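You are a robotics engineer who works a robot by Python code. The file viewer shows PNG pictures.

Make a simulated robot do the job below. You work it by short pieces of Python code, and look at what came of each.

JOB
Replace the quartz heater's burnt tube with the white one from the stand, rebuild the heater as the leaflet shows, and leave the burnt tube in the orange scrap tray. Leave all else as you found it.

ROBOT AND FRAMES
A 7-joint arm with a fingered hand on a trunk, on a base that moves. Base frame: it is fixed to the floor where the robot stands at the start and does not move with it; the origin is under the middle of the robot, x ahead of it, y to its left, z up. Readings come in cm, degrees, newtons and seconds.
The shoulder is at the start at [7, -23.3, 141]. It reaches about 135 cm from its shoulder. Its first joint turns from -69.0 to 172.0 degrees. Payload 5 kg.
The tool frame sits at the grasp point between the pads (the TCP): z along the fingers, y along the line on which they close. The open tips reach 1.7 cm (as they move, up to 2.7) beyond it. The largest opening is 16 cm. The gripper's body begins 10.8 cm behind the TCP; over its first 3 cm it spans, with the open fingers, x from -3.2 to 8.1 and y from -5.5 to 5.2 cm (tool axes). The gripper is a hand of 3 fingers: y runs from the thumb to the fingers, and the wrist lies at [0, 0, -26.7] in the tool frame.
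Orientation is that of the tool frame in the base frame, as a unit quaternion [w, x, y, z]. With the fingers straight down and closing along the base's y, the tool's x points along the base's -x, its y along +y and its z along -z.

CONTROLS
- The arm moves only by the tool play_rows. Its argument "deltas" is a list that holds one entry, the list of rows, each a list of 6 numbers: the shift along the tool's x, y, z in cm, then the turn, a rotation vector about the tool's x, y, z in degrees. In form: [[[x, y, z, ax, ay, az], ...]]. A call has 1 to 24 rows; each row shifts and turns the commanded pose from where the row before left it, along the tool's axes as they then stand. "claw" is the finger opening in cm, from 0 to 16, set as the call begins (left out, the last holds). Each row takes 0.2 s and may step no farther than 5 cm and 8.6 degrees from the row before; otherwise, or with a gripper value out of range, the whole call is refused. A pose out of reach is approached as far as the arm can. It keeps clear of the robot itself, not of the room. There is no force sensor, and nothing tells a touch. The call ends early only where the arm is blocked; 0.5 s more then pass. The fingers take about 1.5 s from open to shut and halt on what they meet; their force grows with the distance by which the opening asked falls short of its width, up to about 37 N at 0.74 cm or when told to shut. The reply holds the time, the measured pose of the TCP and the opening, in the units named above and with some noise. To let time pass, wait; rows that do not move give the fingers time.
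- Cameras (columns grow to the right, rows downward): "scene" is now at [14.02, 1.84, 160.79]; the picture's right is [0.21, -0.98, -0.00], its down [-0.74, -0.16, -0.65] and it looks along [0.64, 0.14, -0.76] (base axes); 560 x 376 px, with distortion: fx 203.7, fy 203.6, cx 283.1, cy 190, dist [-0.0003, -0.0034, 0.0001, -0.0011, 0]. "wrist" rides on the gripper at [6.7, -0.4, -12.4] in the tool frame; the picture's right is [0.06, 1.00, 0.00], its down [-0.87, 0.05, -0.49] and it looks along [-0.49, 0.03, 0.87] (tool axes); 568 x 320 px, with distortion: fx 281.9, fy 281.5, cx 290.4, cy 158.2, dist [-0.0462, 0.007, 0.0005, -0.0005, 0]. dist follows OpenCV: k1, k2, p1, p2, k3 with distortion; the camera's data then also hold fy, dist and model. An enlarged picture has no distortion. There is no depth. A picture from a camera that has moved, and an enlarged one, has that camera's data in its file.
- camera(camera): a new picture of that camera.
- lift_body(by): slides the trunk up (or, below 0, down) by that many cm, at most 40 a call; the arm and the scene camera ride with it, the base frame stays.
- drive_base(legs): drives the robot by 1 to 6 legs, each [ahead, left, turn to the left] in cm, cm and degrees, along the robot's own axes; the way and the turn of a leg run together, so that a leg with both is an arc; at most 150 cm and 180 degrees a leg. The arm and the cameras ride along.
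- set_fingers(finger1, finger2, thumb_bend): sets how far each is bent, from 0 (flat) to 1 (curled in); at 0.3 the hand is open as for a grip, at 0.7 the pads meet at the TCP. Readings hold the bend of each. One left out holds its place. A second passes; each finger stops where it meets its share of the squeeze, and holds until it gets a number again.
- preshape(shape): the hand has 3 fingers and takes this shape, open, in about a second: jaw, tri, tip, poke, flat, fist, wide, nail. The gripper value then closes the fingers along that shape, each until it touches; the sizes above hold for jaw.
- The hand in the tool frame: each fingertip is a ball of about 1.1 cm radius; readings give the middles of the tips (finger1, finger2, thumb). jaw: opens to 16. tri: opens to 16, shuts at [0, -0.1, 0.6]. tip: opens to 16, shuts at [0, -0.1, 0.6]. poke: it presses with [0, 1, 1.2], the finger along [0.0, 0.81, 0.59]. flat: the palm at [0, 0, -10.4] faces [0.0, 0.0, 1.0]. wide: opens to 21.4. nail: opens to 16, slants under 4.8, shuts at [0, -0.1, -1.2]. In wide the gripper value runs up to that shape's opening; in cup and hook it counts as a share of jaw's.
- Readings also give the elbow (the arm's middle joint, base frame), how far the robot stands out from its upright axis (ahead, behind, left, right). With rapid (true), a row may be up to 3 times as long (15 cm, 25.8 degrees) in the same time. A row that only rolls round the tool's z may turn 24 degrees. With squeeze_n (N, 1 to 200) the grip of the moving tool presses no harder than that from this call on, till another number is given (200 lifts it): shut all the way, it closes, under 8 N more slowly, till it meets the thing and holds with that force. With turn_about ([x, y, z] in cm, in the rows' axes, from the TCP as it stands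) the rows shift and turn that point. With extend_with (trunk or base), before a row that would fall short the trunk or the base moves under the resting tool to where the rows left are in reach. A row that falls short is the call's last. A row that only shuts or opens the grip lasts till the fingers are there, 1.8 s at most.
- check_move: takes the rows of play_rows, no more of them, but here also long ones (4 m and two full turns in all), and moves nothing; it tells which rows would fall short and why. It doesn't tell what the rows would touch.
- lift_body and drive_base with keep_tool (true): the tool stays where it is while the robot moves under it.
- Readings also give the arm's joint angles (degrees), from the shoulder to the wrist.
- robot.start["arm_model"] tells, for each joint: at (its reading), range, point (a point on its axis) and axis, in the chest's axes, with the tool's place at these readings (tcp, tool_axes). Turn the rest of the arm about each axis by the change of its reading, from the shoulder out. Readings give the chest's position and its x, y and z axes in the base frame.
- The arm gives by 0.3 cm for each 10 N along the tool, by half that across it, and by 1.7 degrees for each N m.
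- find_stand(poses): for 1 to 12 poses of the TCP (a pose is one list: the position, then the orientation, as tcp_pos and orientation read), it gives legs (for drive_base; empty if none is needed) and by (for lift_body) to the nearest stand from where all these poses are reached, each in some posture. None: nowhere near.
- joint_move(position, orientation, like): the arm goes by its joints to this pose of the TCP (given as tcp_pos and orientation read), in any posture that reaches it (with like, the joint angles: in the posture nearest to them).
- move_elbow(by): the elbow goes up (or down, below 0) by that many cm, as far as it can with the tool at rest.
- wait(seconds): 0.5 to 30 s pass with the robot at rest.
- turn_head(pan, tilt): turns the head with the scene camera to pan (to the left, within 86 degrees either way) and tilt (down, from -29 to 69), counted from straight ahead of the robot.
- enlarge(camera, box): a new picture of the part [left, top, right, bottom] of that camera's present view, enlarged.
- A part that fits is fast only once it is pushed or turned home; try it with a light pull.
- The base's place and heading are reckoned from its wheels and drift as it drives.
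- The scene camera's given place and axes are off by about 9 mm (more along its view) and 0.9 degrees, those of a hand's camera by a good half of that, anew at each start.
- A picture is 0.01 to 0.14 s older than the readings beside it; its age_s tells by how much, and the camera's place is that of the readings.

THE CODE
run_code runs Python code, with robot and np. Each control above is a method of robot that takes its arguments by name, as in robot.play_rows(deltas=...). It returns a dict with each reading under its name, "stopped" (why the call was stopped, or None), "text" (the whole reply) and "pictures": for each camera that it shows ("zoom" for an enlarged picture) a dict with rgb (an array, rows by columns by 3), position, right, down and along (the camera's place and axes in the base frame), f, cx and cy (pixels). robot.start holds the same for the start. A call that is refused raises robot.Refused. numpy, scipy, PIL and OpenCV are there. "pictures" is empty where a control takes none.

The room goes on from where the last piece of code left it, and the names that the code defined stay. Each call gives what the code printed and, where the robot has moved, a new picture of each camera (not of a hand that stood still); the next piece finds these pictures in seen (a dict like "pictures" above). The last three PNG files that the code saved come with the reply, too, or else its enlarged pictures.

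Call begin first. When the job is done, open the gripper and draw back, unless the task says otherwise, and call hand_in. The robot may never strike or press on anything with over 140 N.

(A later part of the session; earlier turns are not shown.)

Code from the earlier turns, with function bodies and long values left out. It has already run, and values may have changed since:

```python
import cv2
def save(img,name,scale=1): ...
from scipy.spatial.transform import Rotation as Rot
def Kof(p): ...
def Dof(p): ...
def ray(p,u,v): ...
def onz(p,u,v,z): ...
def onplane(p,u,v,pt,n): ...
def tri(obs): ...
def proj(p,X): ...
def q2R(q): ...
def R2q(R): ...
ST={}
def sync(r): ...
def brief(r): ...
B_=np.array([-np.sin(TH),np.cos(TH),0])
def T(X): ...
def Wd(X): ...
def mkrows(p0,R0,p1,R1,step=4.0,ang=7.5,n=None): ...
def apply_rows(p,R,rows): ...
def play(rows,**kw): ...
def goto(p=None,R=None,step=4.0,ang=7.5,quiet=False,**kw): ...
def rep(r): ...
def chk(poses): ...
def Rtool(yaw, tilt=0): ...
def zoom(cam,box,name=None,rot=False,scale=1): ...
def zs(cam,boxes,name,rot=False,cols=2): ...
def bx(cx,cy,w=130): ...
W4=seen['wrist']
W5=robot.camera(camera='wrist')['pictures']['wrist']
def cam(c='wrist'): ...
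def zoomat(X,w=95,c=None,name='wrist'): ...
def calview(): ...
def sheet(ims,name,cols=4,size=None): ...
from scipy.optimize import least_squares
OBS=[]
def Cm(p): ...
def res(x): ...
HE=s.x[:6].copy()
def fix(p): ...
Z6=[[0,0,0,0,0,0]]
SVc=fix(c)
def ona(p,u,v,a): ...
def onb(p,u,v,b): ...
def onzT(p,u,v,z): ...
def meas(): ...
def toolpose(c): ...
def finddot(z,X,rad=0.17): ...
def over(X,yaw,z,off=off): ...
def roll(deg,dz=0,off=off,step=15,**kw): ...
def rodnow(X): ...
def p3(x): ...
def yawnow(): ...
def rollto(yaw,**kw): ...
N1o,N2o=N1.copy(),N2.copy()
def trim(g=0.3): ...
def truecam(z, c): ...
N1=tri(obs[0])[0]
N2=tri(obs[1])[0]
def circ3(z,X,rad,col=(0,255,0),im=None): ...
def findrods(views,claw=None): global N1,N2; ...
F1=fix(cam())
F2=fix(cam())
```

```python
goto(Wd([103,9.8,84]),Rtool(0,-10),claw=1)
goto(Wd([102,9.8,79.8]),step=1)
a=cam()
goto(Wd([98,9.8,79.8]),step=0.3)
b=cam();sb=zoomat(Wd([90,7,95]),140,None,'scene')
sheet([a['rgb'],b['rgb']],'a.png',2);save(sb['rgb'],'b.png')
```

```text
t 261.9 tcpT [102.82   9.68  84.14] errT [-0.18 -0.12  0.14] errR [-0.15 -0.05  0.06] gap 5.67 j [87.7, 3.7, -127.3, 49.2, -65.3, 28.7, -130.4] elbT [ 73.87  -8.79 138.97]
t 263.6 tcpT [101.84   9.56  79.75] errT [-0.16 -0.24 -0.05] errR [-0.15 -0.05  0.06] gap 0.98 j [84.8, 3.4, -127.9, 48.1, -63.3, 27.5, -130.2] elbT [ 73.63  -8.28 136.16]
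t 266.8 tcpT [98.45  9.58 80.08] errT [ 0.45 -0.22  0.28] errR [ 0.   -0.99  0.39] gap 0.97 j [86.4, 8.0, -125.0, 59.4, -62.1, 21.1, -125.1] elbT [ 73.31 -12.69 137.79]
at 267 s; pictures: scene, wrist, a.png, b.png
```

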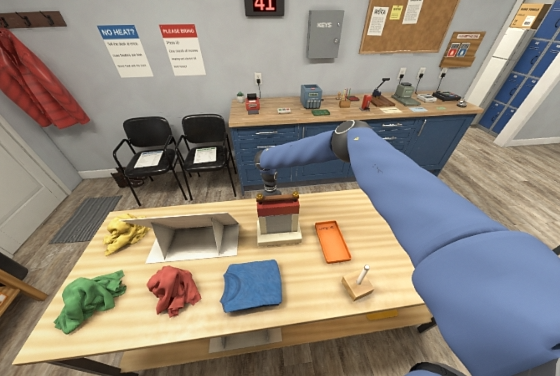

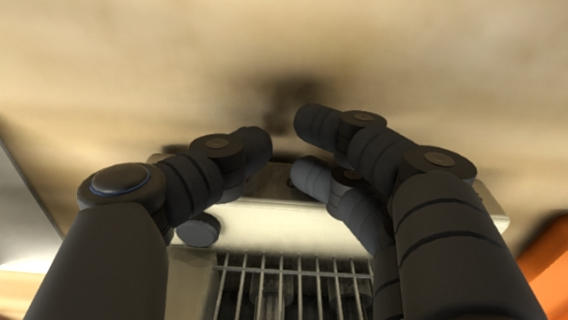

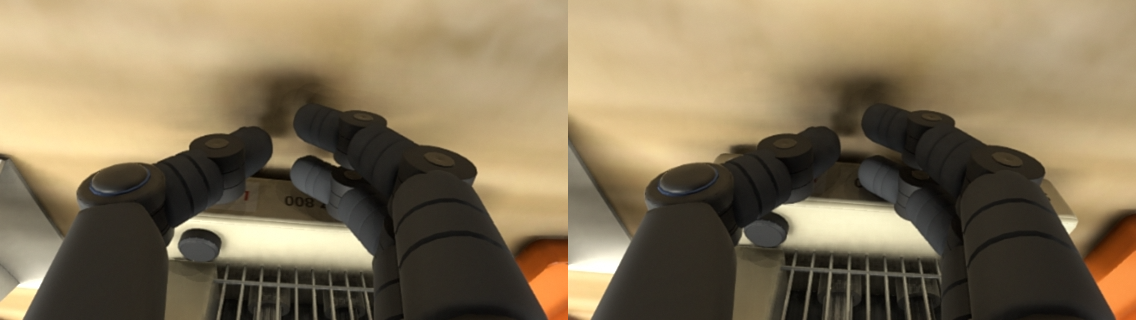

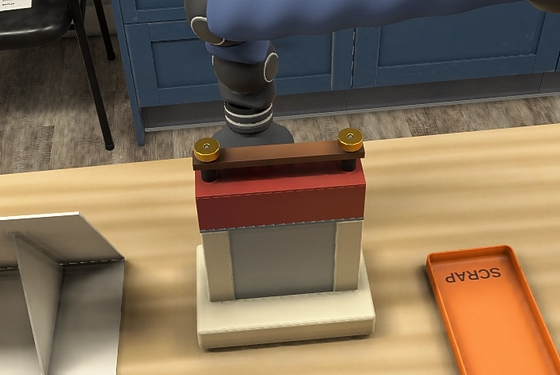

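```python
goto(Wd([95.2,9.8,79.8]),step=0.3)
goto(Wd([102,9.8,82]),step=1.5,quiet=True)
goto(Wd([104,8,112]),Rtool(0,-8),quiet=True);goto(Wd([98,6,116]),Rtool(-45),quiet=True,claw=14);goto(Wd([87,1,115]),Rtool(-90))
robot.wait(seconds=0.6);cf=fix(cam())
```

```text
t 269.3 tcpT [95.45  9.68 80.01] errT [ 0.25 -0.12  0.21] errR [-0.1  -0.86  0.4 ] gap 0.96 j [86.9, 10.3, -123.9, 65.6, -61.9, 18.1, -122.2] elbT [ 73.09 -15.05 138.54]
t 277.8 tcpT [ 86.77   0.94 115.07] errT [-0.23 -0.06  0.07] errR [0.18 0.14 0.  ] gap 13.93 j [114.8, 30.7, -116.1, 104.4, -72.2, 17.2, -18.4] elbT [ 63.7  -33.71 162.34]
at 278 s; pictures: scene, wrist
```

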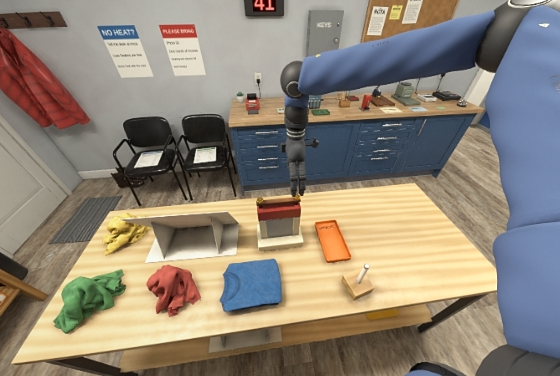

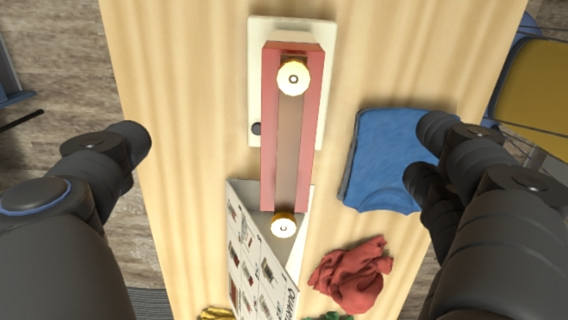

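```python
N1=onz(cf,293,78.5,105.4);N2=onz(cf,283.5,228,105.4);print(T(N1),T(N2))
def Rt2(yaw,ty=0,tx=0): return Rtool(yaw,ty)@Rot.from_euler('x',tx,degrees=True).as_matrix()
OBS2=[]
def calv():
    robot.wait(seconds=0.6);c=cam()
    for j,g in enumerate((N1,N2)):
        z=zoomat(g,95,fix(c))
        if z:
            d=finddot(fix(z),g)
            if d: OBS2.append((c,z,j,d[0],d[1],ST['p'].copy(),ST['R'].copy()))
V=[([86.4,3,112],-90,0,0),([86.4,10,114],-90,30,0),([86.4,14,112],-90,35,0),([86.4,-4,113],-90,-25,0),([83,3,115],-90,0,25),([90,3,115],-90,0,-25),
   ([84,6,112],-135,0,0),([86.4,7.4,112],-180,0,0),([80,7.4,113],-180,-25,0),([90,7.4,114],-180,15,0),([86.4,11,112],-225,0,0),([86.4,15,112],-255,0,0),([86.4,7.4,120],-180,0,0),([86.4,4,112],-90,0,0),
   ([88,5,112],-45,0,0),([86.4,7.4,112],0,0,0),([82,7.4,114],0,30,0),([91,7.4,114],0,-12,0),([88,11,112],40,0,0),([86.4,7.4,118],-30,0,0)]
for p,yaw,ty,tx in V:
    R=Rt2(yaw,ty,tx)
    t=robot.check_move(deltas=[mkrows(ST['p'],ST['R'],Wd(p),R,step=10,ang=15)])['text']
    if 'every row' not in t: print('skip',p,yaw,ty,tx,t[:90]);continue
    goto(Wd(p),R,quiet=True,claw=14);calv()
print(len(OBS2))
def res2(x):
    dR=Rot.from_rotvec(x[3:6]).as_matrix();out=[]
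    for OO,k in ((OBS,6),(OBS2,12)):
        for o_ in OO:
            c,z,j,u,v=o_[:5]
            C=Cm(z);o=z['position']+C@x[:3];X=x[k+3*j:k+3+3*j]
            q=(C@dR).T@(X-o)
            out+=[(q[0]/q[2]-(u-z['cx'])/z['f'])*q[2],(q[1]/q[2]-(v-z['cy'])/z['f'])*q[2]]
    return np.array(out)
s=least_squares(res2,np.r_[HE,N1o,N2o,N1,N2],loss='soft_l1',f_scale=0.1)
print(s.x[:3],np.degrees(s.x[3:6]),[T(s.x[k:k+3]) for k in (6,9,12,15)],np.std(s.fun),np.abs(s.fun).max())
print(np.sqrt(np.diag(np.linalg.inv(s.jac.T@s.jac)))*np.std(s.fun)*np.r_[1,1,1,57,57,57,np.ones(12)])
save(cam()['rgb'],'a.png')
```

```text
[ 86.32  -0.58 105.4 ] [ 86.29  15.16 105.4 ]
39
[ 0.51 -0.1  -0.37] [ 0.17 -0.31  0.46] [array([ 86.37,   0.59, 105.51]), array([ 86.49,  16.21, 105.5 ]), array([ 86.17,  -0.64, 105.49]), array([ 86.3 ,  14.98, 105.5 ])] 0.06867945109284537 0.1772611226039804
[0.08 0.07 0.12 0.15 0.18 0.18 0.03 0.04 0.09 0.04 0.05 0.09 0.04 0.04 0.06 0.03 0.04 0.06]
at 326 s; pictures: scene, wrist, a.png
```

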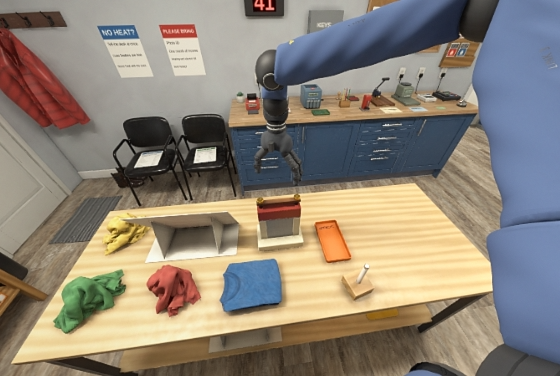

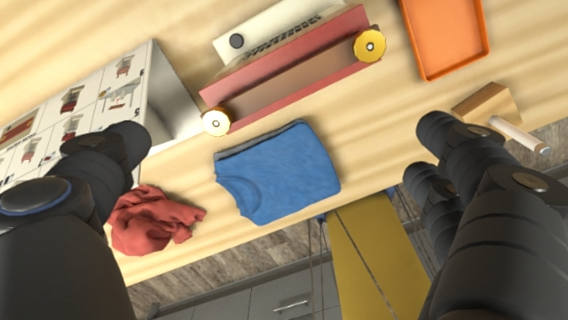

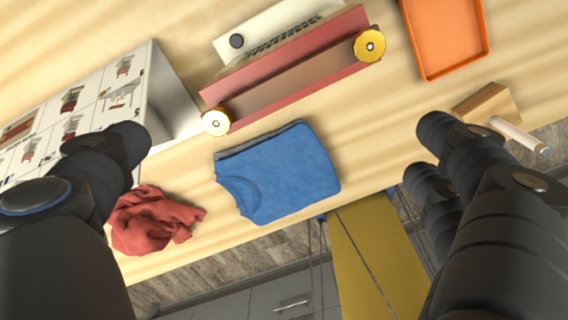

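```python
HE=s.x[:6].copy();N1=s.x[12:15].copy();N2=s.x[15:18].copy();N1[2]=N2[2]=105.5
e=np.mean([toolpose(o[0])[0]-o[5] for o in OBS2],0);er=np.mean([Rot.from_matrix(toolpose(o[0])[1]@o[6].T).as_rotvec() for o in OBS2],0)
print('mean err',T(e),np.degrees(T(er)),np.std([T(toolpose(o[0])[0]-o[5]) for o in OBS2],0))
M=(N1+N2)/2;d=T(N2-N1);hy=-np.degrees(np.arctan2(d[0],d[1]));print(T(M),hy)
for name,yo in (('fingers',2.2),('thumb',-2.3)):
    goto(*over(M,-90+hy,108.5,np.array([0,yo,0])),claw=2.3,quiet=True);play(Z6*4)
    for zc in (106.2,106.0,105.8,105.6,105.4,105.2,105.0):
        goto(*over(M,-90+hy,zc,np.array([0,yo,0])),quiet=True,step=0.6);r=robot.wait(seconds=0.5)
        c=cam();P,R=toolpose(c);z=fix(zoomat(N2,95,fix(c)));d=finddot(z,N2)
        X=onplane(z,*d,N2,B_) if d else np.zeros(3)
        print(name,zc,'read',round(P[2],2),'by camera',round(P[2]-(X[2]-105.5),2),r['fingertips'])
    goto(ST['p']+[0,0,3],quiet=True)
save(c['rgb'],'a.png')
```

```text
mean err [-0.15  0.02  0.12] [ 0.06  0.06 -0.03] [0.1  0.07 0.08]
[ 86.23   7.17 105.5 ] -0.4935115448924562
fingers 106.2 read 106.22 by camera 106.2 [[1.57, 2.23, 0.6], [-1.55, 2.17, 0.61], [0.02, -2.32, 0.4]]
fingers 106.0 read 106.04 by camera 106.04 [[1.57, 2.23, 0.6], [-1.51, 2.05, 0.57], [0.02, -2.32, 0.4]]
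fingers 105.8 read 106.03 by camera 106.0 [[1.57, 2.23, 0.6], [-1.49, 2.25, 0.58], [0.02, -2.32, 0.4]]
fingers 105.6 read 105.98 by camera 105.96 [[1.57, 2.23, 0.6], [-1.49, 2.25, 0.58], [0.02, -2.32, 0.4]]
fingers 105.4 read 106.0 by camera 106.04 [[1.49, 2.27, 0.61], [-1.55, 2.32, 0.58], [0.02, -2.32, 0.4]]
fingers 105.2 read 105.89 by camera 105.97 [[1.49, 2.27, 0.61], [-1.55, 2.32, 0.58], [0.02, -2.32, 0.4]]
fingers 105.0 read 105.77 by camera 105.84 [[1.49, 2.27, 0.61], [-1.49, 2.45, 0.57], [0.02, -2.32, 0.4]]
thumb 106.2 read 106.16 by camera 106.28 [[1.48, 2.23, 0.57], [-1.46, 2.25, 0.78], [0.02, -2.32, 0.4]]
thumb 106.0 read 106.14 by camera 106.01 [[1.48, 2.23, 0.57], [-1.46, 2.25, 0.78], [0.02, -2.32, 0.4]]
thumb 105.8 read 106.07 by camera 106.14 [[1.48, 2.23, 0.57], [-1.46, 2.25, 0.78], [-0.05, -2.3, 0.45]]
thumb 105.6 read 105.95 by camera 106.04 [[1.48, 2.23, 0.57], [-1.46, 2.25, 0.78], [-0.05, -2.3, 0.45]]
thumb 105.4 read 106.0 by camera 106.03 [[1.48, 2.23, 0.57], [-1.46, 2.25, 0.78], [-0.05, -2.3, 0.45]]
thumb 105.2 read 105.9 by camera 105.91 [[1.48, 2.23, 0.57], [-1.46, 2.25, 0.78], [-0.01, -2.25, 0.41]]
thumb 105.0 read 105.86 by camera 105.93 [[1.48, 2.23, 0.57], [-1.46, 2.25, 0.78], [-0.01, -2.25, 0.41]]
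at 348 s; pictures: scene, wrist, a.png
```

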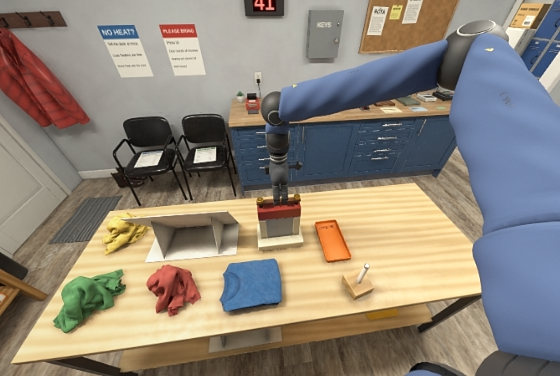

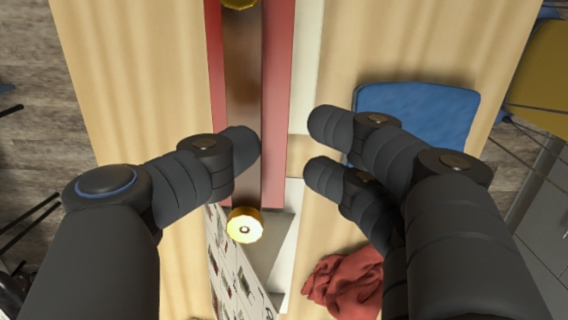

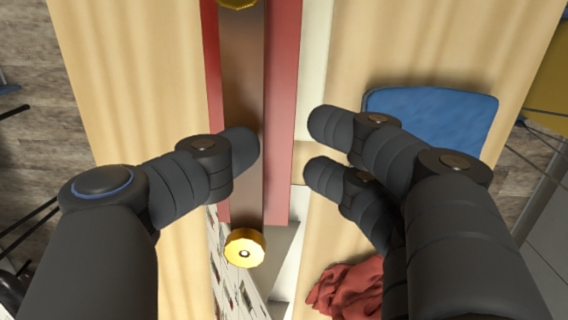

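```python
import time
ST['p']=ST['p']+Wd([-0.1,0.02,0.1])
print(T(seen['scene']['position']))
chk([(Wd([80,0,120]),Rtool(-135)),(Wd([66,5,140]),Rtool(-180,-25))])
chk([(Wd([80,0,120]),Rtool(-135)),(Wd([66,5,140]),Rtool(-180,0))])
chk([(Wd([80,0,120]),Rtool(-45)),(Wd([66,5,140]),Rtool(0,25))])
```

```text
[ 25.42  13.41 163.63]
4 every row is in reach
fingertips at the last pose, as now bent (base frame): [[61.6, 21.4, 138.7], [64.3, 22.0, 139.9], [63.9, 17.3, 139.5]]
4 every row is in reach
fingertips at the last pose, as now bent (base frame): [[61.2, 21.3, 139.3], [64.1, 21.9, 139.2], [63.7, 17.2, 139.4]]
4 every row is in reach
fingertips at the last pose, as now bent (base frame): [[65.2, 17.7, 140.0], [62.6, 17.1, 138.7], [62.9, 21.8, 139.5]]
at 348 s; pictures: scene, wrist
```

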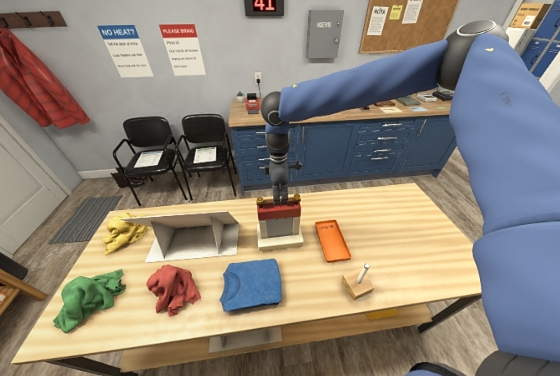

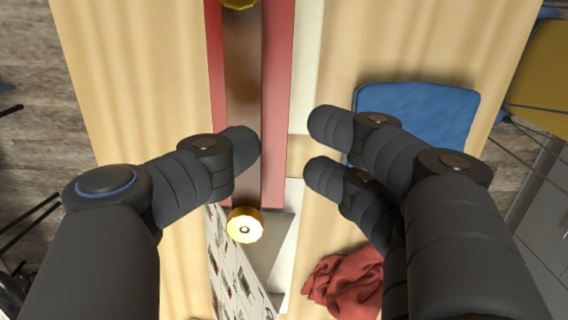

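```python
goto(ST['p']+[0,0,8],quiet=True)
goto(Wd([76,4,128]),Rtool(-135),quiet=True)
t=robot.check_move(deltas=[mkrows(ST['p'],ST['R'],Wd([60,13,150]),Rtool(-180,21),step=10,ang=15)])['text'];print(t)
if 'every row' in t: goto(Wd([60,13,150]),Rtool(-180,21))
else: goto(Wd([60,13,150]),Rtool(-180,0))
robot.turn_head(pan=0,tilt=25)
ims=[];PROF=[]
for sh,g in (('jaw',2.3),('jaw',5.6),('nail',2.3),('nail',1.2)):
    if ST['r']['shape']!=sh: robot.preshape(shape=sh)
    r=play(Z6*5,claw=g);r=robot.wait(seconds=0.5);ST['r']=r;P,R=toolpose(cam())
    z=zoomat(P,93,None,'scene');im=z['rgb'].copy();PROF.append((z,P,R,r))
    for t in r['fingertips']: im=circ3(z,P+R@np.array(t),1.1,im=im)
    for zz in (0,1,2):
        a_,b_=proj(z,[P+R@[0,-5,zz],P+R@[0,5,zz]]);cv2.line(im,tuple(int(x) for x in a_),tuple(int(x) for x in b_),(255,0,0),1)
    ims.append(im);print(r['fingertips'])
sheet(ims,'a.png',2)
```

```text
every row is in reach
fingertips at the last pose, as now bent (base frame): [[53.5, 27.8, 149.9], [56.2, 28.4, 148.7], [55.9, 23.7, 149.4]]
t 353.7 tcpT [ 59.94  13.03 149.93] errT [-0.06  0.03 -0.07] errR [-0.12 -0.47  0.11] gap 2.2 j [148.3, 21.3, -113.2, 111.7, -72.5, 70.3, 85.9] elbT [ 46.57 -25.46 187.92]
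[[1.48, 2.23, 0.57], [-1.46, 2.25, 0.78], [0.08, -2.23, 0.47]]
[[1.44, 3.81, 0.61], [-1.49, 3.76, 0.67], [0.0, -4.01, 0.52]]
[[1.52, 2.26, -1.19], [-1.54, 2.16, -1.16], [-0.07, -2.39, -1.31]]
[[1.52, 1.54, -1.09], [-1.54, 1.77, -1.17], [0.01, -1.8, -1.3]]
at 366 s; pictures: scene, wrist, a.png
```

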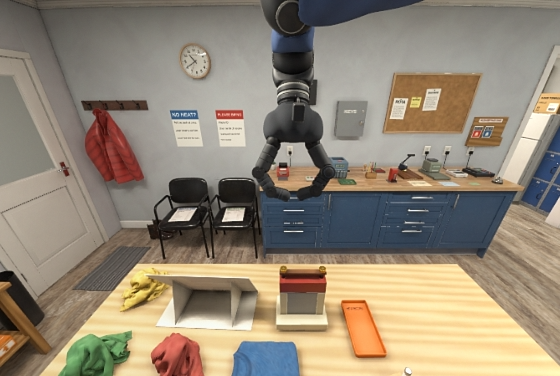

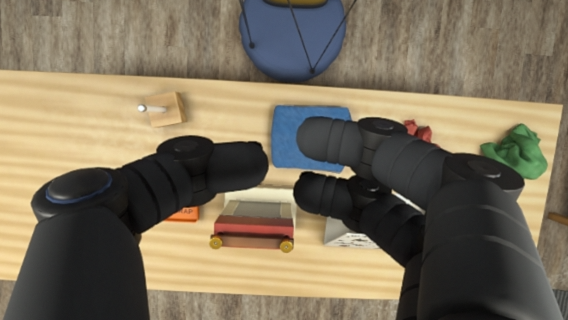

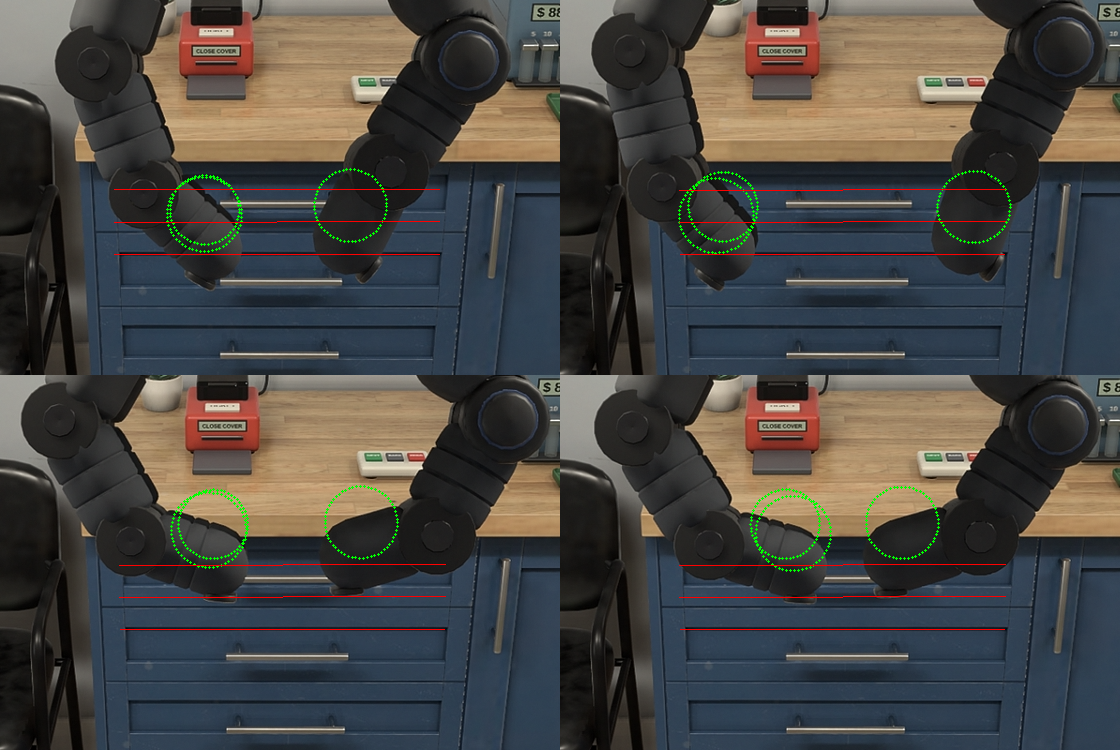

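```python
robot.preshape(shape='jaw');robot.turn_head(pan=-8,tilt=42)
goto(Wd([76,4,128]),Rtool(-135),quiet=True,claw=3.4)
goto(*over(N1,-100,110),quiet=True)
def rodtool(X,z0=None):
    c=cam();P,R=toolpose(c);z=fix(zoomat(X,95,fix(c)));d=finddot(z,X)
    if d is None: return None,z
    return R.T@(onz(z,*d,X[2])-P),z
def centre(X,yaw,zc,off=off,n=2):
    # servo so that the rod lies at off (tool x,y); corrects the pose bookkeeping
    for i in range(n):
        goto(*over(X,yaw,zc,off),quiet=True,step=1.5);robot.wait(seconds=0.5)
        q,z=rodtool(X)
        if q is None: print('no dot');return None
        e=np.array([q[0]-off[0],q[1]-off[1],0]);print('rod in tool',q)
        if np.linalg.norm(e)<0.05: break
        ST['p']=ST['p']-ST['R']@e
    goto(*over(X,yaw,zc,off),quiet=True,step=1.5)
centre(N1,-100,108)
goto(*over(N1,-100,105.55),step=0.8)
robot.wait(seconds=0.5);q,z=rodtool(N1);print(q)
ims=[zoomat(N1,170)['rgb']]
for g in (2.6,2.2,1.85):
    r=play(Z6*3,claw=g);q,z=rodtool(N1);print(g,r['finger_gap'],r['fingertips'],q,T(np.array(r['tcp_pos'])-ST['p']));ims.append(zoomat(N1,170)['rgb'])
sheet(ims,'a.png',2);save(zoomat(N1,60,None,'scene')['rgb'],'b.png')
```

```text
rod in tool [-0.09  0.06  2.42]
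rod in tool [0.08 0.23 2.32]
t 377.3 tcpT [ 86.5   -0.76 105.5 ] errT [ 0.13 -0.09 -0.05] errR [-0.22  0.13 -0.16] gap 3.34 j [113.3, 29.0, -126.6, 105.1, -61.4, 13.2, -6.9] elbT [ 64.69 -32.56 160.87]
[-0.02  0.33  0.03]
2.6 2.55 [[1.52, 2.4, 0.67], [-1.5, 2.43, 0.69], [-0.04, -2.44, 0.42]] [-0.02  0.34  0.03] [ 0.13 -0.06 -0.03]
2.2 2.07 [[1.5, 1.51, 0.33], [-1.47, 2.04, 0.58], [0.0, -1.79, 0.31]] [-0.1   0.32  0.18] [ 0.08 -0.24  0.4 ]
1.85 1.87 [[1.47, 1.65, 0.62], [-1.57, 2.06, 0.68], [0.0, -1.98, 0.44]] [-0.07  0.33  0.1 ] [ 0.02 -0.25  0.17]
at 382 s; pictures: scene, wrist, a.png, b.png
```

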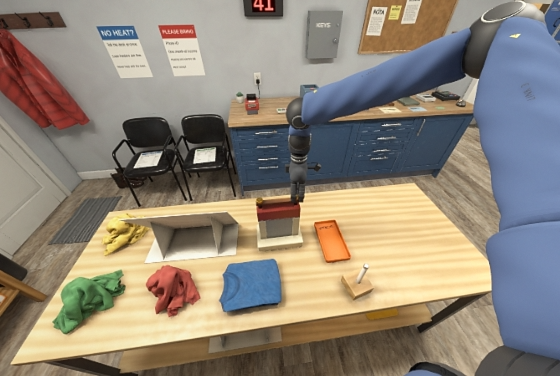

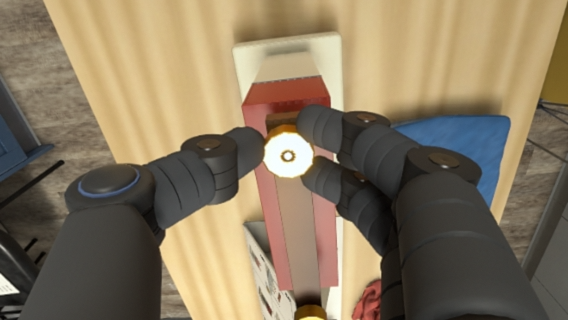

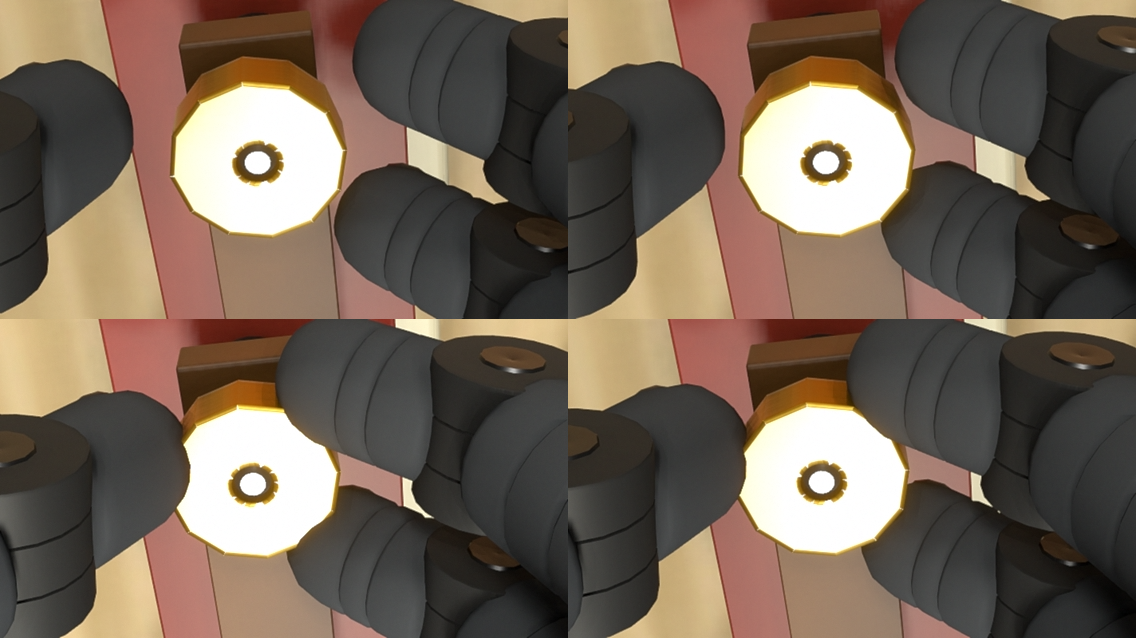

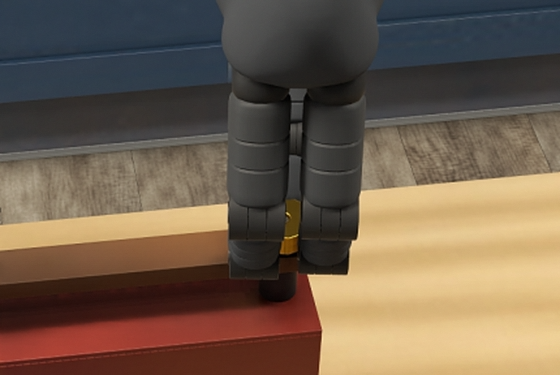

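```python
offn=np.array([-0.05,0.3,0])
r=play(Z6*3,claw=1.5);q,z=rodtool(N1);print(r['finger_gap'],r['fingertips'],q,T(np.array(r['tcp_pos'])-ST['p']))
ims=[zoomat(N1,170)['rgb']]
for k in range(3):
    r=roll(8,off=offn,step=4);r=robot.wait(seconds=0.5);q,z=rodtool(N1);rep(r);print(r['fingertips'],q);ims.append(zoomat(N1,170)['rgb'])
sheet(ims,'a.png',2)
```

```text
1.54 [[1.45, -0.18, -0.17], [-1.57, 1.96, 0.63], [0.01, -1.34, 0.18]] None [ 0.42 -0.22  0.45]
t 386.0 tcpT [ 86.47  -0.71 105.76] errT [ 0.09 -0.08  0.21] errR [ 0.02  0.16 -0.04] gap 1.56 j [112.1, 29.7, -124.6, 104.8, -63.1, 12.6, -15.7] elbT [ 64.98 -33.07 159.96]
[[1.52, 1.96, 0.7], [-1.52, 1.91, 0.71], [-0.02, -1.99, 0.51]] [-0.01  0.58  0.2 ]
t 389.1 tcpT [ 86.3   -0.56 105.76] errT [-0.08  0.03  0.21] errR [-0.15  0.17  0.05] gap 1.56 j [112.5, 29.4, -125.2, 104.9, -62.6, 12.7, -23.2] elbT [ 65.04 -32.59 160.13]
[[1.52, 1.96, 0.7], [-1.52, 1.91, 0.71], [-0.02, -1.99, 0.51]] [0.01 0.55 0.24]
t 392.2 tcpT [ 86.32  -0.65 105.69] errT [-0.06 -0.1   0.14] errR [0.16 0.16 0.  ] gap 1.6 j [112.9, 29.2, -125.8, 104.9, -62.0, 13.2, -31.2] elbT [ 65.1  -33.   160.75]
[[1.48, 1.88, 0.64], [-1.58, 2.16, 0.77], [-0.02, -1.99, 0.51]] [-0.12  0.48  0.2 ]
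at 393 s; pictures: scene, wrist, a.png
```

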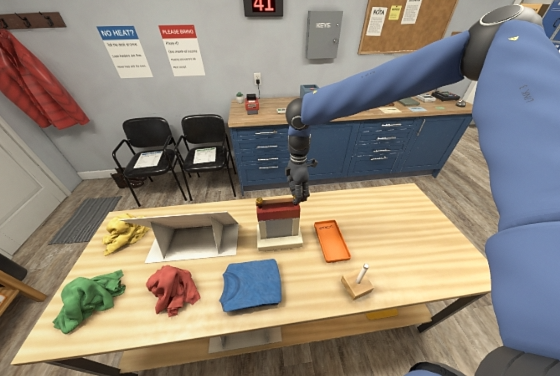

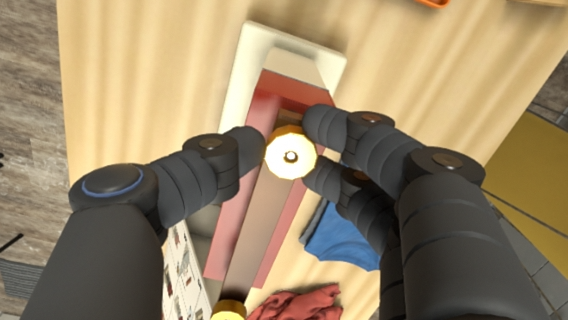

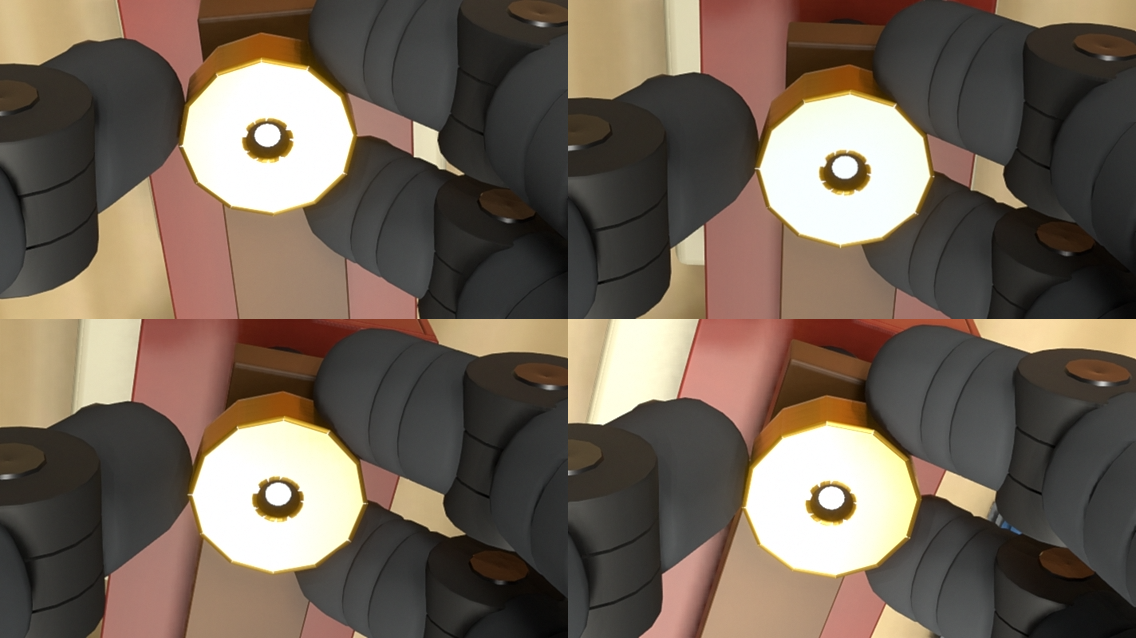

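```python
ims=[zoomat(N1,95)['rgb']]
for k in range(3):
    r=goto(ST['p']+[0,0,0.2]);r=robot.wait(seconds=0.5);q,z=rodtool(N1);print(r['fingertips'],q);ims.append(z['rgb'])
sheet(ims,'a.png',2);save(zoomat(N1,60,None,'scene')['rgb'],'b.png')
```

```text
t 393.0 tcpT [ 86.37  -0.68 105.91] errT [-0.01 -0.13  0.16] errR [ 0.16  0.16 -0.09] gap 1.59 j [113.0, 29.4, -125.8, 105.1, -61.9, 13.1, -31.1] elbT [ 64.95 -33.01 160.26]
[[1.45, 1.96, 0.69], [-1.58, 2.16, 0.77], [-0.04, -2.09, 0.54]] [-0.14  0.46  0.42]
t 394.6 tcpT [ 86.41  -0.56 106.07] errT [ 0.03 -0.02  0.12] errR [ 0.16  0.   -0.09] gap 1.57 j [113.1, 29.4, -125.6, 105.2, -62.0, 13.2, -31.0] elbT [ 64.68 -32.73 160.72]
[[1.45, 1.96, 0.69], [-1.54, 1.98, 0.59], [-0.04, -2.09, 0.54]] [0.   0.5  0.58]
t 395.8 tcpT [ 86.44  -0.53 106.19] errT [0.06 0.01 0.04] errR [ 0.16  0.   -0.19] gap 1.57 j [113.2, 29.4, -125.6, 105.2, -62.1, 13.2, -31.0] elbT [ 64.67 -32.79 160.78]
[[1.57, 1.82, 0.68], [-1.47, 1.91, 0.63], [0.0, -1.97, 0.52]] [-0.07  0.53  0.75]
at 396 s; pictures: scene, wrist, a.png, b.png
```

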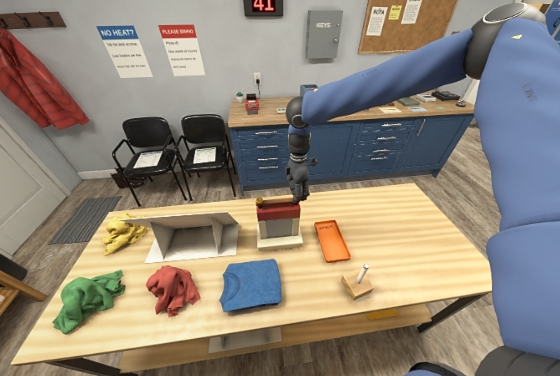

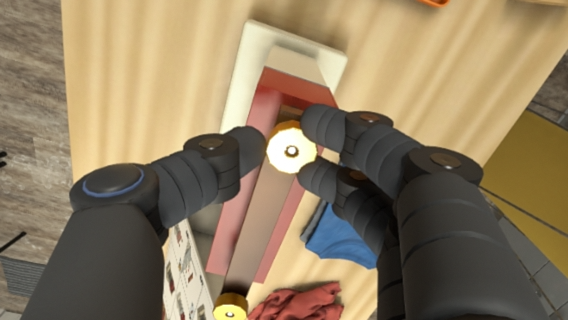

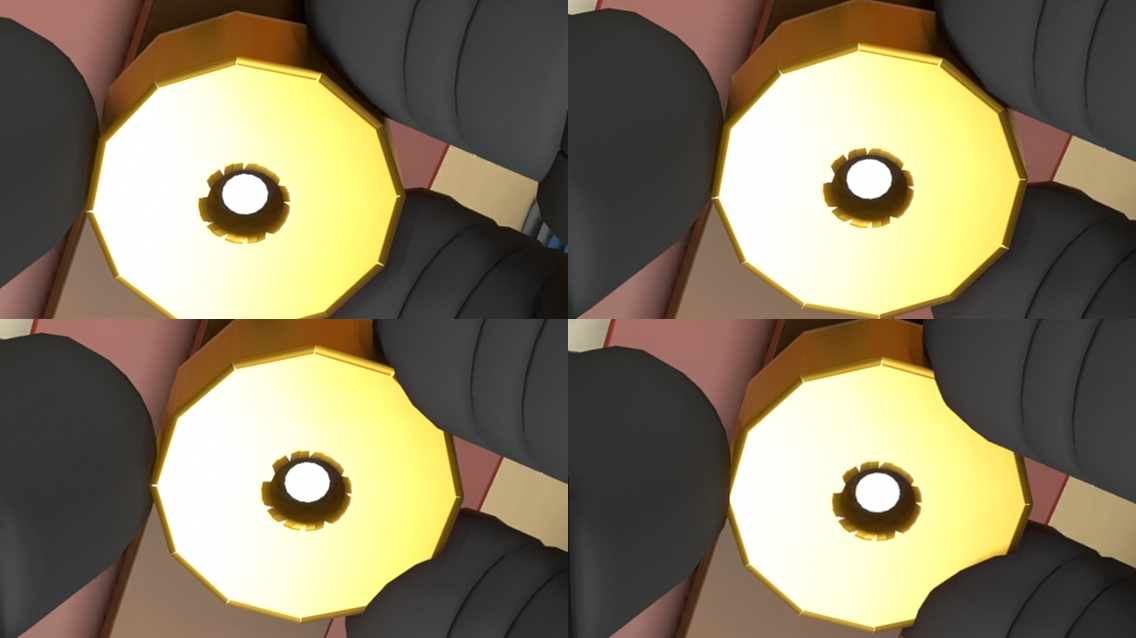

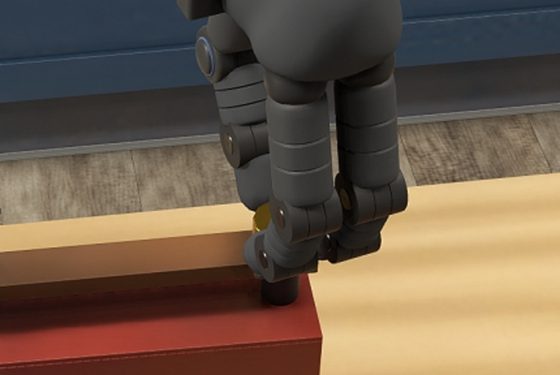

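```python
X,P,R=rodnow(N1);X2,P,R=rodnow(N2);print(T(X),T(X2) if X2 is not None else None)
offn=np.array([-0.07,0.5,0])
ims=[]
for k in range(4):
    r=roll(20,off=offn,step=5,squeeze_n=5);r=robot.wait(seconds=0.5);q,z=rodtool(N1);rep(r);print(r['fingertips'],q);ims.append(zoomat(N1,130)['rgb'])
sheet(ims,'a.png',2)
```

```text
[ 85.88  -0.58 105.5 ] [ 86.25  15.26 105.5 ]
t 398.0 tcpT [ 86.32  -0.36 106.09] errT [-0.01  0.02 -0.06] errR [-0.03  0.16  0.07] gap 1.34 j [112.8, 29.5, -124.8, 105.2, -62.9, 13.1, -51.0] elbT [ 64.86 -32.66 160.37]
[[1.55, 1.81, 0.57], [-1.46, 1.7, 0.56], [0.01, -1.97, 0.59]] [-0.01  0.52  0.58]
t 399.8 tcpT [ 86.3   -0.39 106.11] errT [ 0.07 -0.15 -0.04] errR [-0.05 -0.1  -0.07] gap 1.64 j [113.9, 28.9, -126.5, 105.7, -61.3, 13.3, -70.3] elbT [ 64.58 -32.53 161.3 ]
[[1.55, 1.81, 0.57], [-1.4, 2.07, 0.67], [-0.03, -1.97, 0.51]] [-0.1   0.46  0.63]
t 401.7 tcpT [ 86.    -0.36 106.01] errT [-0.08 -0.22 -0.14] errR [-0.17  0.28 -0.19] gap 1.53 j [113.4, 29.0, -125.7, 105.5, -62.3, 13.5, -90.2] elbT [ 64.75 -32.7  161.09]
[[1.55, 1.81, 0.57], [-1.49, 1.91, 0.73], [-0.03, -1.97, 0.51]] [-0.1   0.38  0.74]
t 403.6 tcpT [ 85.83  -0.3  106.05] errT [-0.08 -0.21 -0.1 ] errR [-0.11  0.12 -0.07] gap 1.53 j [113.5, 29.0, -126.1, 105.7, -61.7, 13.4, -110.4] elbT [ 64.55 -32.45 161.11]
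[[1.55, 1.81, 0.57], [-1.49, 1.91, 0.73], [-0.03, -1.97, 0.51]] None
at 404 s; pictures: scene, wrist, a.png
```

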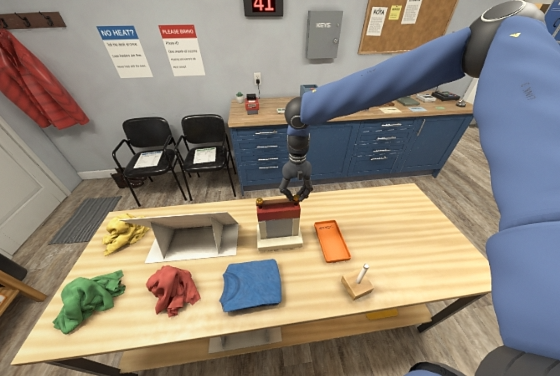

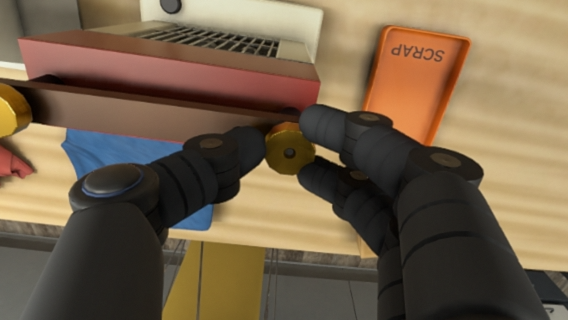

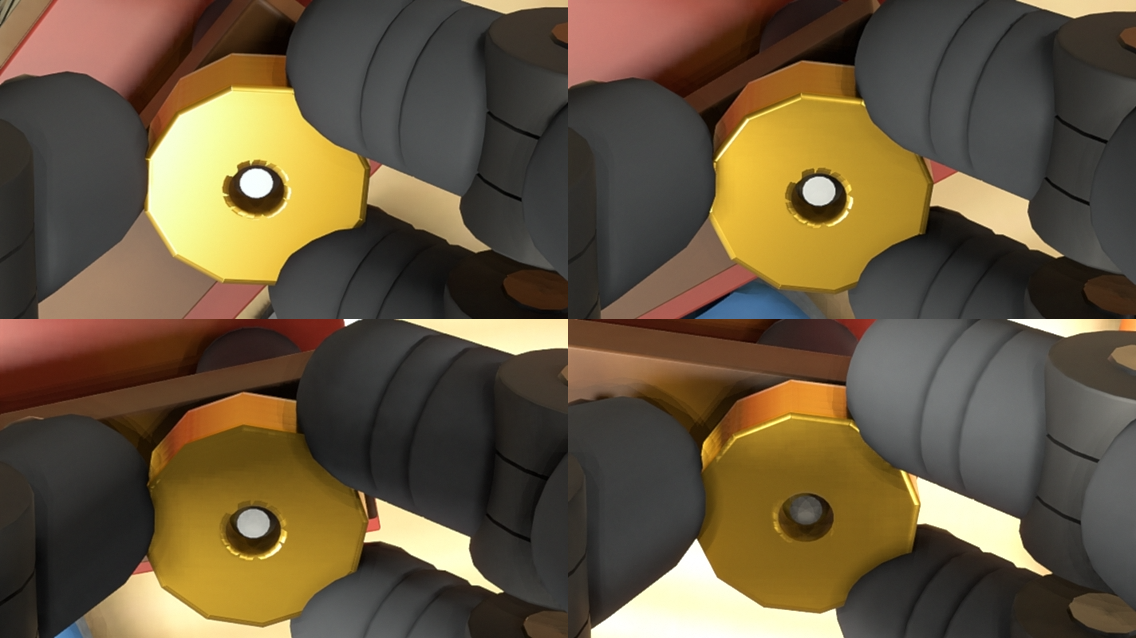

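```python
print(yawnow())
r=roll(50,off=np.array([-0.08,0.42,0]),step=6);rep(r);print(r['fingertips'])
turned=50+80+18
r=play(Z6*3,claw=3.2);print(r['fingertips'])
goto(ST['p']+[0,0,3],step=1,quiet=True)
rollto(-90)
N1=Wd([85.88,-0.6,105.5])
findrods([(over(N1,-90,109)[0],-90),(over(N1,-90,110)[0],-90),(over(N1,-90,109.5)[0],-90)]);N1[2]=N2[2]=105.5
q,z=rodtool(N1);zb=zoomat((N1+N2)/2,60,None,'scene')
save(z['rgb'],'a.png');save(zb['rgb'],'b.png',1.5)
```

```text
4.000000000000064
t 405.8 tcpT [ 85.57  -0.23 106.07] errT [-0.   -0.02 -0.08] errR [ 0.15 -0.07 -0.16] gap 1.53 j [114.6, 28.7, -127.6, 106.6, -60.2, 13.4, -159.6] elbT [ 64.6  -32.2  162.23]
[[1.55, 1.81, 0.57], [-1.49, 1.91, 0.73], [-0.03, -1.97, 0.51]]
[[1.5, 2.61, 0.62], [-1.44, 2.59, 0.69], [-0.01, -2.81, 0.54]]
3 [ 85.92  -0.55 105.4 ] [0.01 0.05 0.  ]
3 [ 86.31  15.29 105.4 ] [0.  0.1 0. ]
at 416 s; pictures: scene, wrist, a.png, b.png
```

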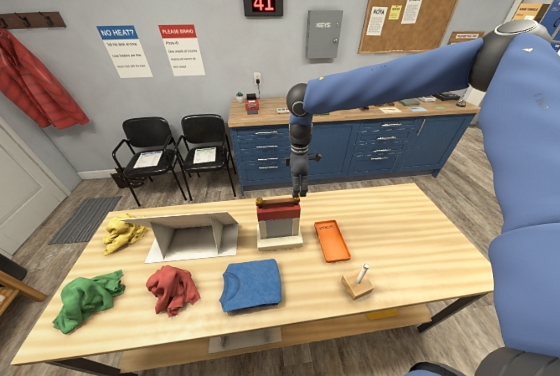

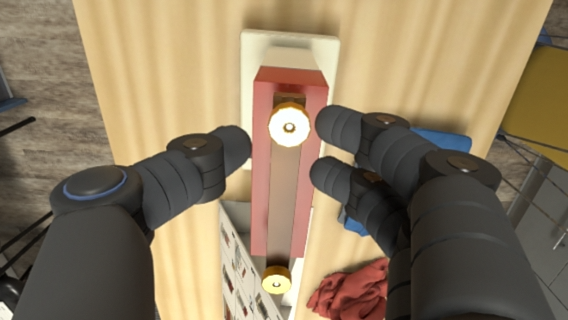

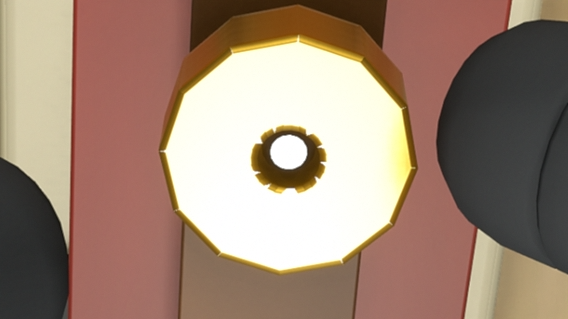

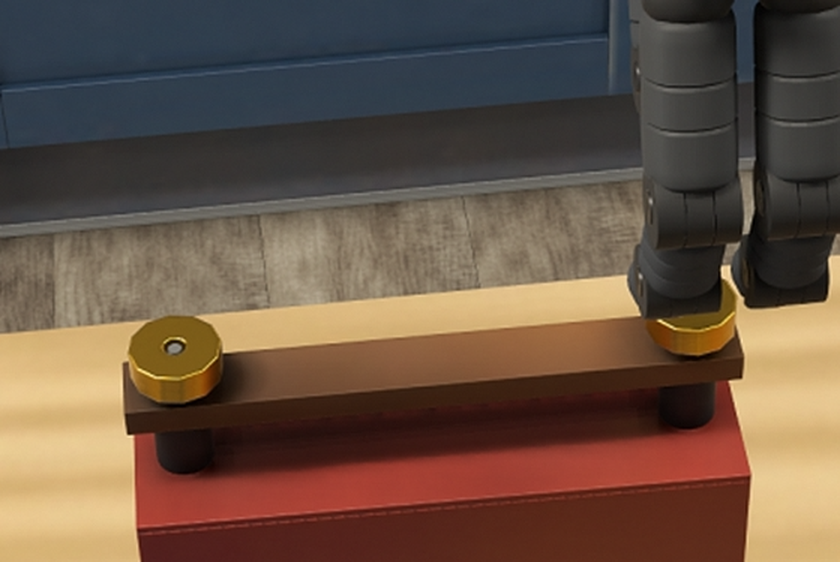

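```python
ZR=105.5
def findrods(views,claw=None):
    global N1,N2
    obs=[[],[]]
    for p,yaw in views:
        goto(p,Rtool(yaw),quiet=True,**({} if claw is None else dict(claw=claw)));robot.wait(seconds=0.6);c=cam()
        for j,g in enumerate((N1,N2)):
            z=zoomat(g,95,fix(c))
            if z:
                z=fix(z);d=finddot(z,g)
                if d: obs[j].append(onz(z,*d,ZR))
    for o in obs:
        if o: print(len(o),T(np.mean(o,0)),np.std(o,0))
    if obs[0]: N1=np.mean(obs[0],0)
    if obs[1]: N2=np.mean(obs[1],0)
def nutheight(X,z=None,show=None):
    if z is None: z=fix(zoomat(X+[0,0,0.3],95,fix(cam())))
    d=finddot(z,X);g=z['rgb'].astype(int)
    m=((g[...,1]>205)&(g[...,0]>225)).astype(np.uint8);m=cv2.morphologyEx(m,cv2.MORPH_OPEN,np.ones((5,5),np.uint8))
    u,v=proj(z,X)[0];best=None
    for cn in cv2.findContours(m,cv2.RETR_EXTERNAL,cv2.CHAIN_APPROX_NONE)[0]:
        if cv2.pointPolygonTest(cn,(float(u),float(v)),False)>0: best=cn[:,0]
    if best is None: return None
    Xr=onz(z,*d,ZR) if d else X
    pts=np.array([onz(z,a,b,ZR) for a,b in cv2.convexHull(best)[:,0]])
    mo=cv2.moments((pts[:,:2]*100).astype(np.float32));cen=np.array([mo['m10'],mo['m01']])/mo['m00']/100;rad=np.sqrt(mo['m00']/np.pi)/100
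    o=z['position'];h=(Xr[:2]-o[:2]);k=(h@h)/((cen-o[:2])@h)
    zt=o[2]+k*(ZR-o[2])
    if show is not None: show.append(z['rgb'])
    return round(zt-ZR,3),round(rad*k,3),d is not None
ims=[]
findrods([(over(N1,-90,109)[0],-90),(over(N1,-90,110)[0],-90)])
print('N1',nutheight(N1,show=ims),'N2',nutheight(N2))
offn=np.array([-0.06,0.42,0])
def stroke(X,zc,y0,y1,dz=0,sq=5,claw=1.2,verbose=True):
    rollto(y0,off=offn,claw=3.0)
    goto(*over(X,y0,zc,offn),step=1,quiet=True)
    r=play(Z6*5,claw=claw,squeeze_n=sq);t=np.array(r['fingertips'])
    if verbose: print('grip',r['finger_gap'],t[:,1],t[:,2],T(np.array(r['tcp_pos'])-ST['p']))
    if min(t[0,1],t[1,1])<1.2 or t[2,1]>-1.5: raise RuntimeError('odd grip')
    r=roll(y1-y0,dz=dz,off=offn,step=7.5);t=np.array(r['fingertips'])
    if verbose: print('end',r['finger_gap'],t[:,1],t[:,2],T(np.array(r['tcp_pos'])-ST['p']))
    return r
centre(N1,-90,108,offn)
r=stroke(N1,106.15,-255,45)
ims.append(zoomat(N1,95)['rgb'])
play(Z6*3,claw=3.0);goto(ST['p']+[0,0,3],step=1,quiet=True);rollto(-90,off=offn);robot.wait(seconds=0.5)
print('N1',nutheight(N1,show=ims))
sheet(ims,'a.png',2)
```

```text
2 [ 85.93  -0.66 105.5 ] [0.01 0.   0.  ]
2 [ 86.3   15.02 105.5 ] [0.01 0.02 0.  ]
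N1 (np.float64(0.225), np.float64(1.301), True) N2 (np.float64(0.055), np.float64(1.322), True)
rod in tool [-0.18  0.66  2.52]
rod in tool [-0.01  0.48  2.51]
grip 1.89 [ 1.91  2.01 -1.83] [0.6  0.57 0.35] [-0.24 -0.07  0.03]
end 1.39 [ 1.68  1.57 -1.73] [0.65 0.66 0.38] [-0.19  0.09 -0.01]
N1 (np.float64(0.288), np.float64(1.296), True)
at 445 s; pictures: scene, wrist, a.png
```

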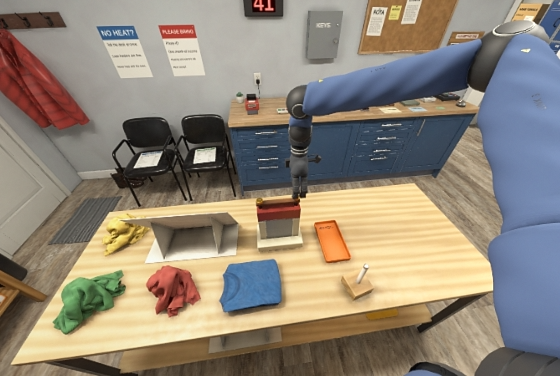

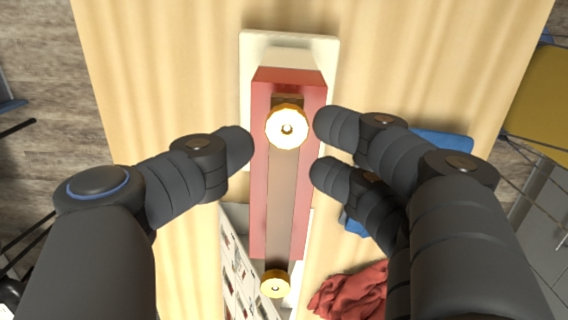

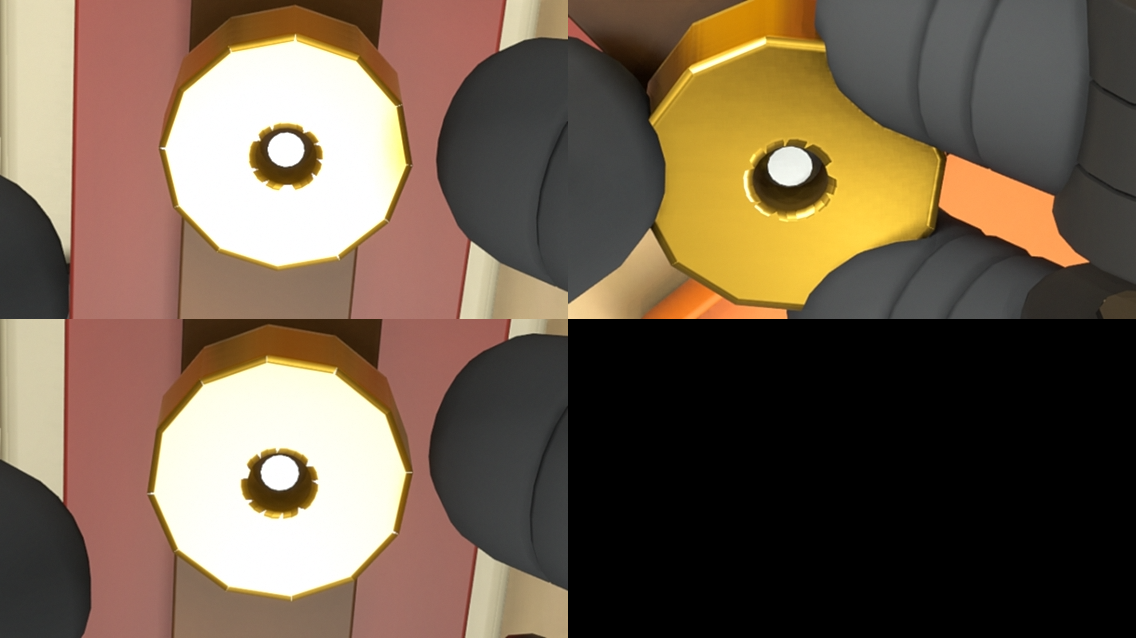

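```python
t0=time.time()
h=0.29;ims=[]
centre(N1,-90,108.5,offn)
for k in range(5):
    zc=max(106.12,ZR+h+0.15)
    r=stroke(N1,zc,-260,55,dz=0.0 if zc<106.13 else 0.08);h+=0.08
    play(Z6*2,claw=3.0)
goto(ST['p']+[0,0,3],step=1,quiet=True);rollto(-90,off=offn);robot.wait(seconds=0.5)
print('N1',nutheight(N1,show=ims),time.time()-t0)
sheet(ims,'a.png',1)
```

```text
rod in tool [0.04 0.22 2.85]
rod in tool [-0.18  0.45  3.08]
grip 1.83 [ 1.94  2.02 -1.9 ] [0.61 0.66 0.42] [-0.12  0.03 -0.14]
end 1.26 [ 1.51  1.92 -1.8 ] [0.58 0.75 0.49] [-0.05  0.17 -0.1 ]
grip 1.88 [ 1.71  1.86 -1.78] [0.55 0.64 0.23] [ 0.    0.22 -0.22]
end 1.17 [ 1.51  1.76 -1.6 ] [0.65 0.74 0.46] [-0.12  0.12  0.12]
grip 2.0 [ 2.    2.32 -1.98] [0.61 0.69 0.46] [-0.14  0.24 -0.11]
end 1.26 [ 1.51  1.95 -1.57] [0.63 0.63 0.45] [-0.15  0.23 -0.06]
grip 1.99 [ 1.91  2.15 -2.03] [0.56 0.71 0.39] [-0.04  0.2  -0.08]
end 1.51 [ 1.5   1.95 -1.75] [0.47 0.77 0.48] [ 0.06  0.31 -0.12]
grip 2.05 [ 1.78  2.26 -2.08] [0.49 0.72 0.41] [ 0.01  0.36 -0.11]
end 1.6 [ 1.78  1.7  -1.72] [0.51 0.54 0.4 ] [-0.22  0.13 -0.34]
N1 (np.float64(0.522), np.float64(1.299), False) 362.53551197052
at 561 s; pictures: scene, wrist, a.png
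```

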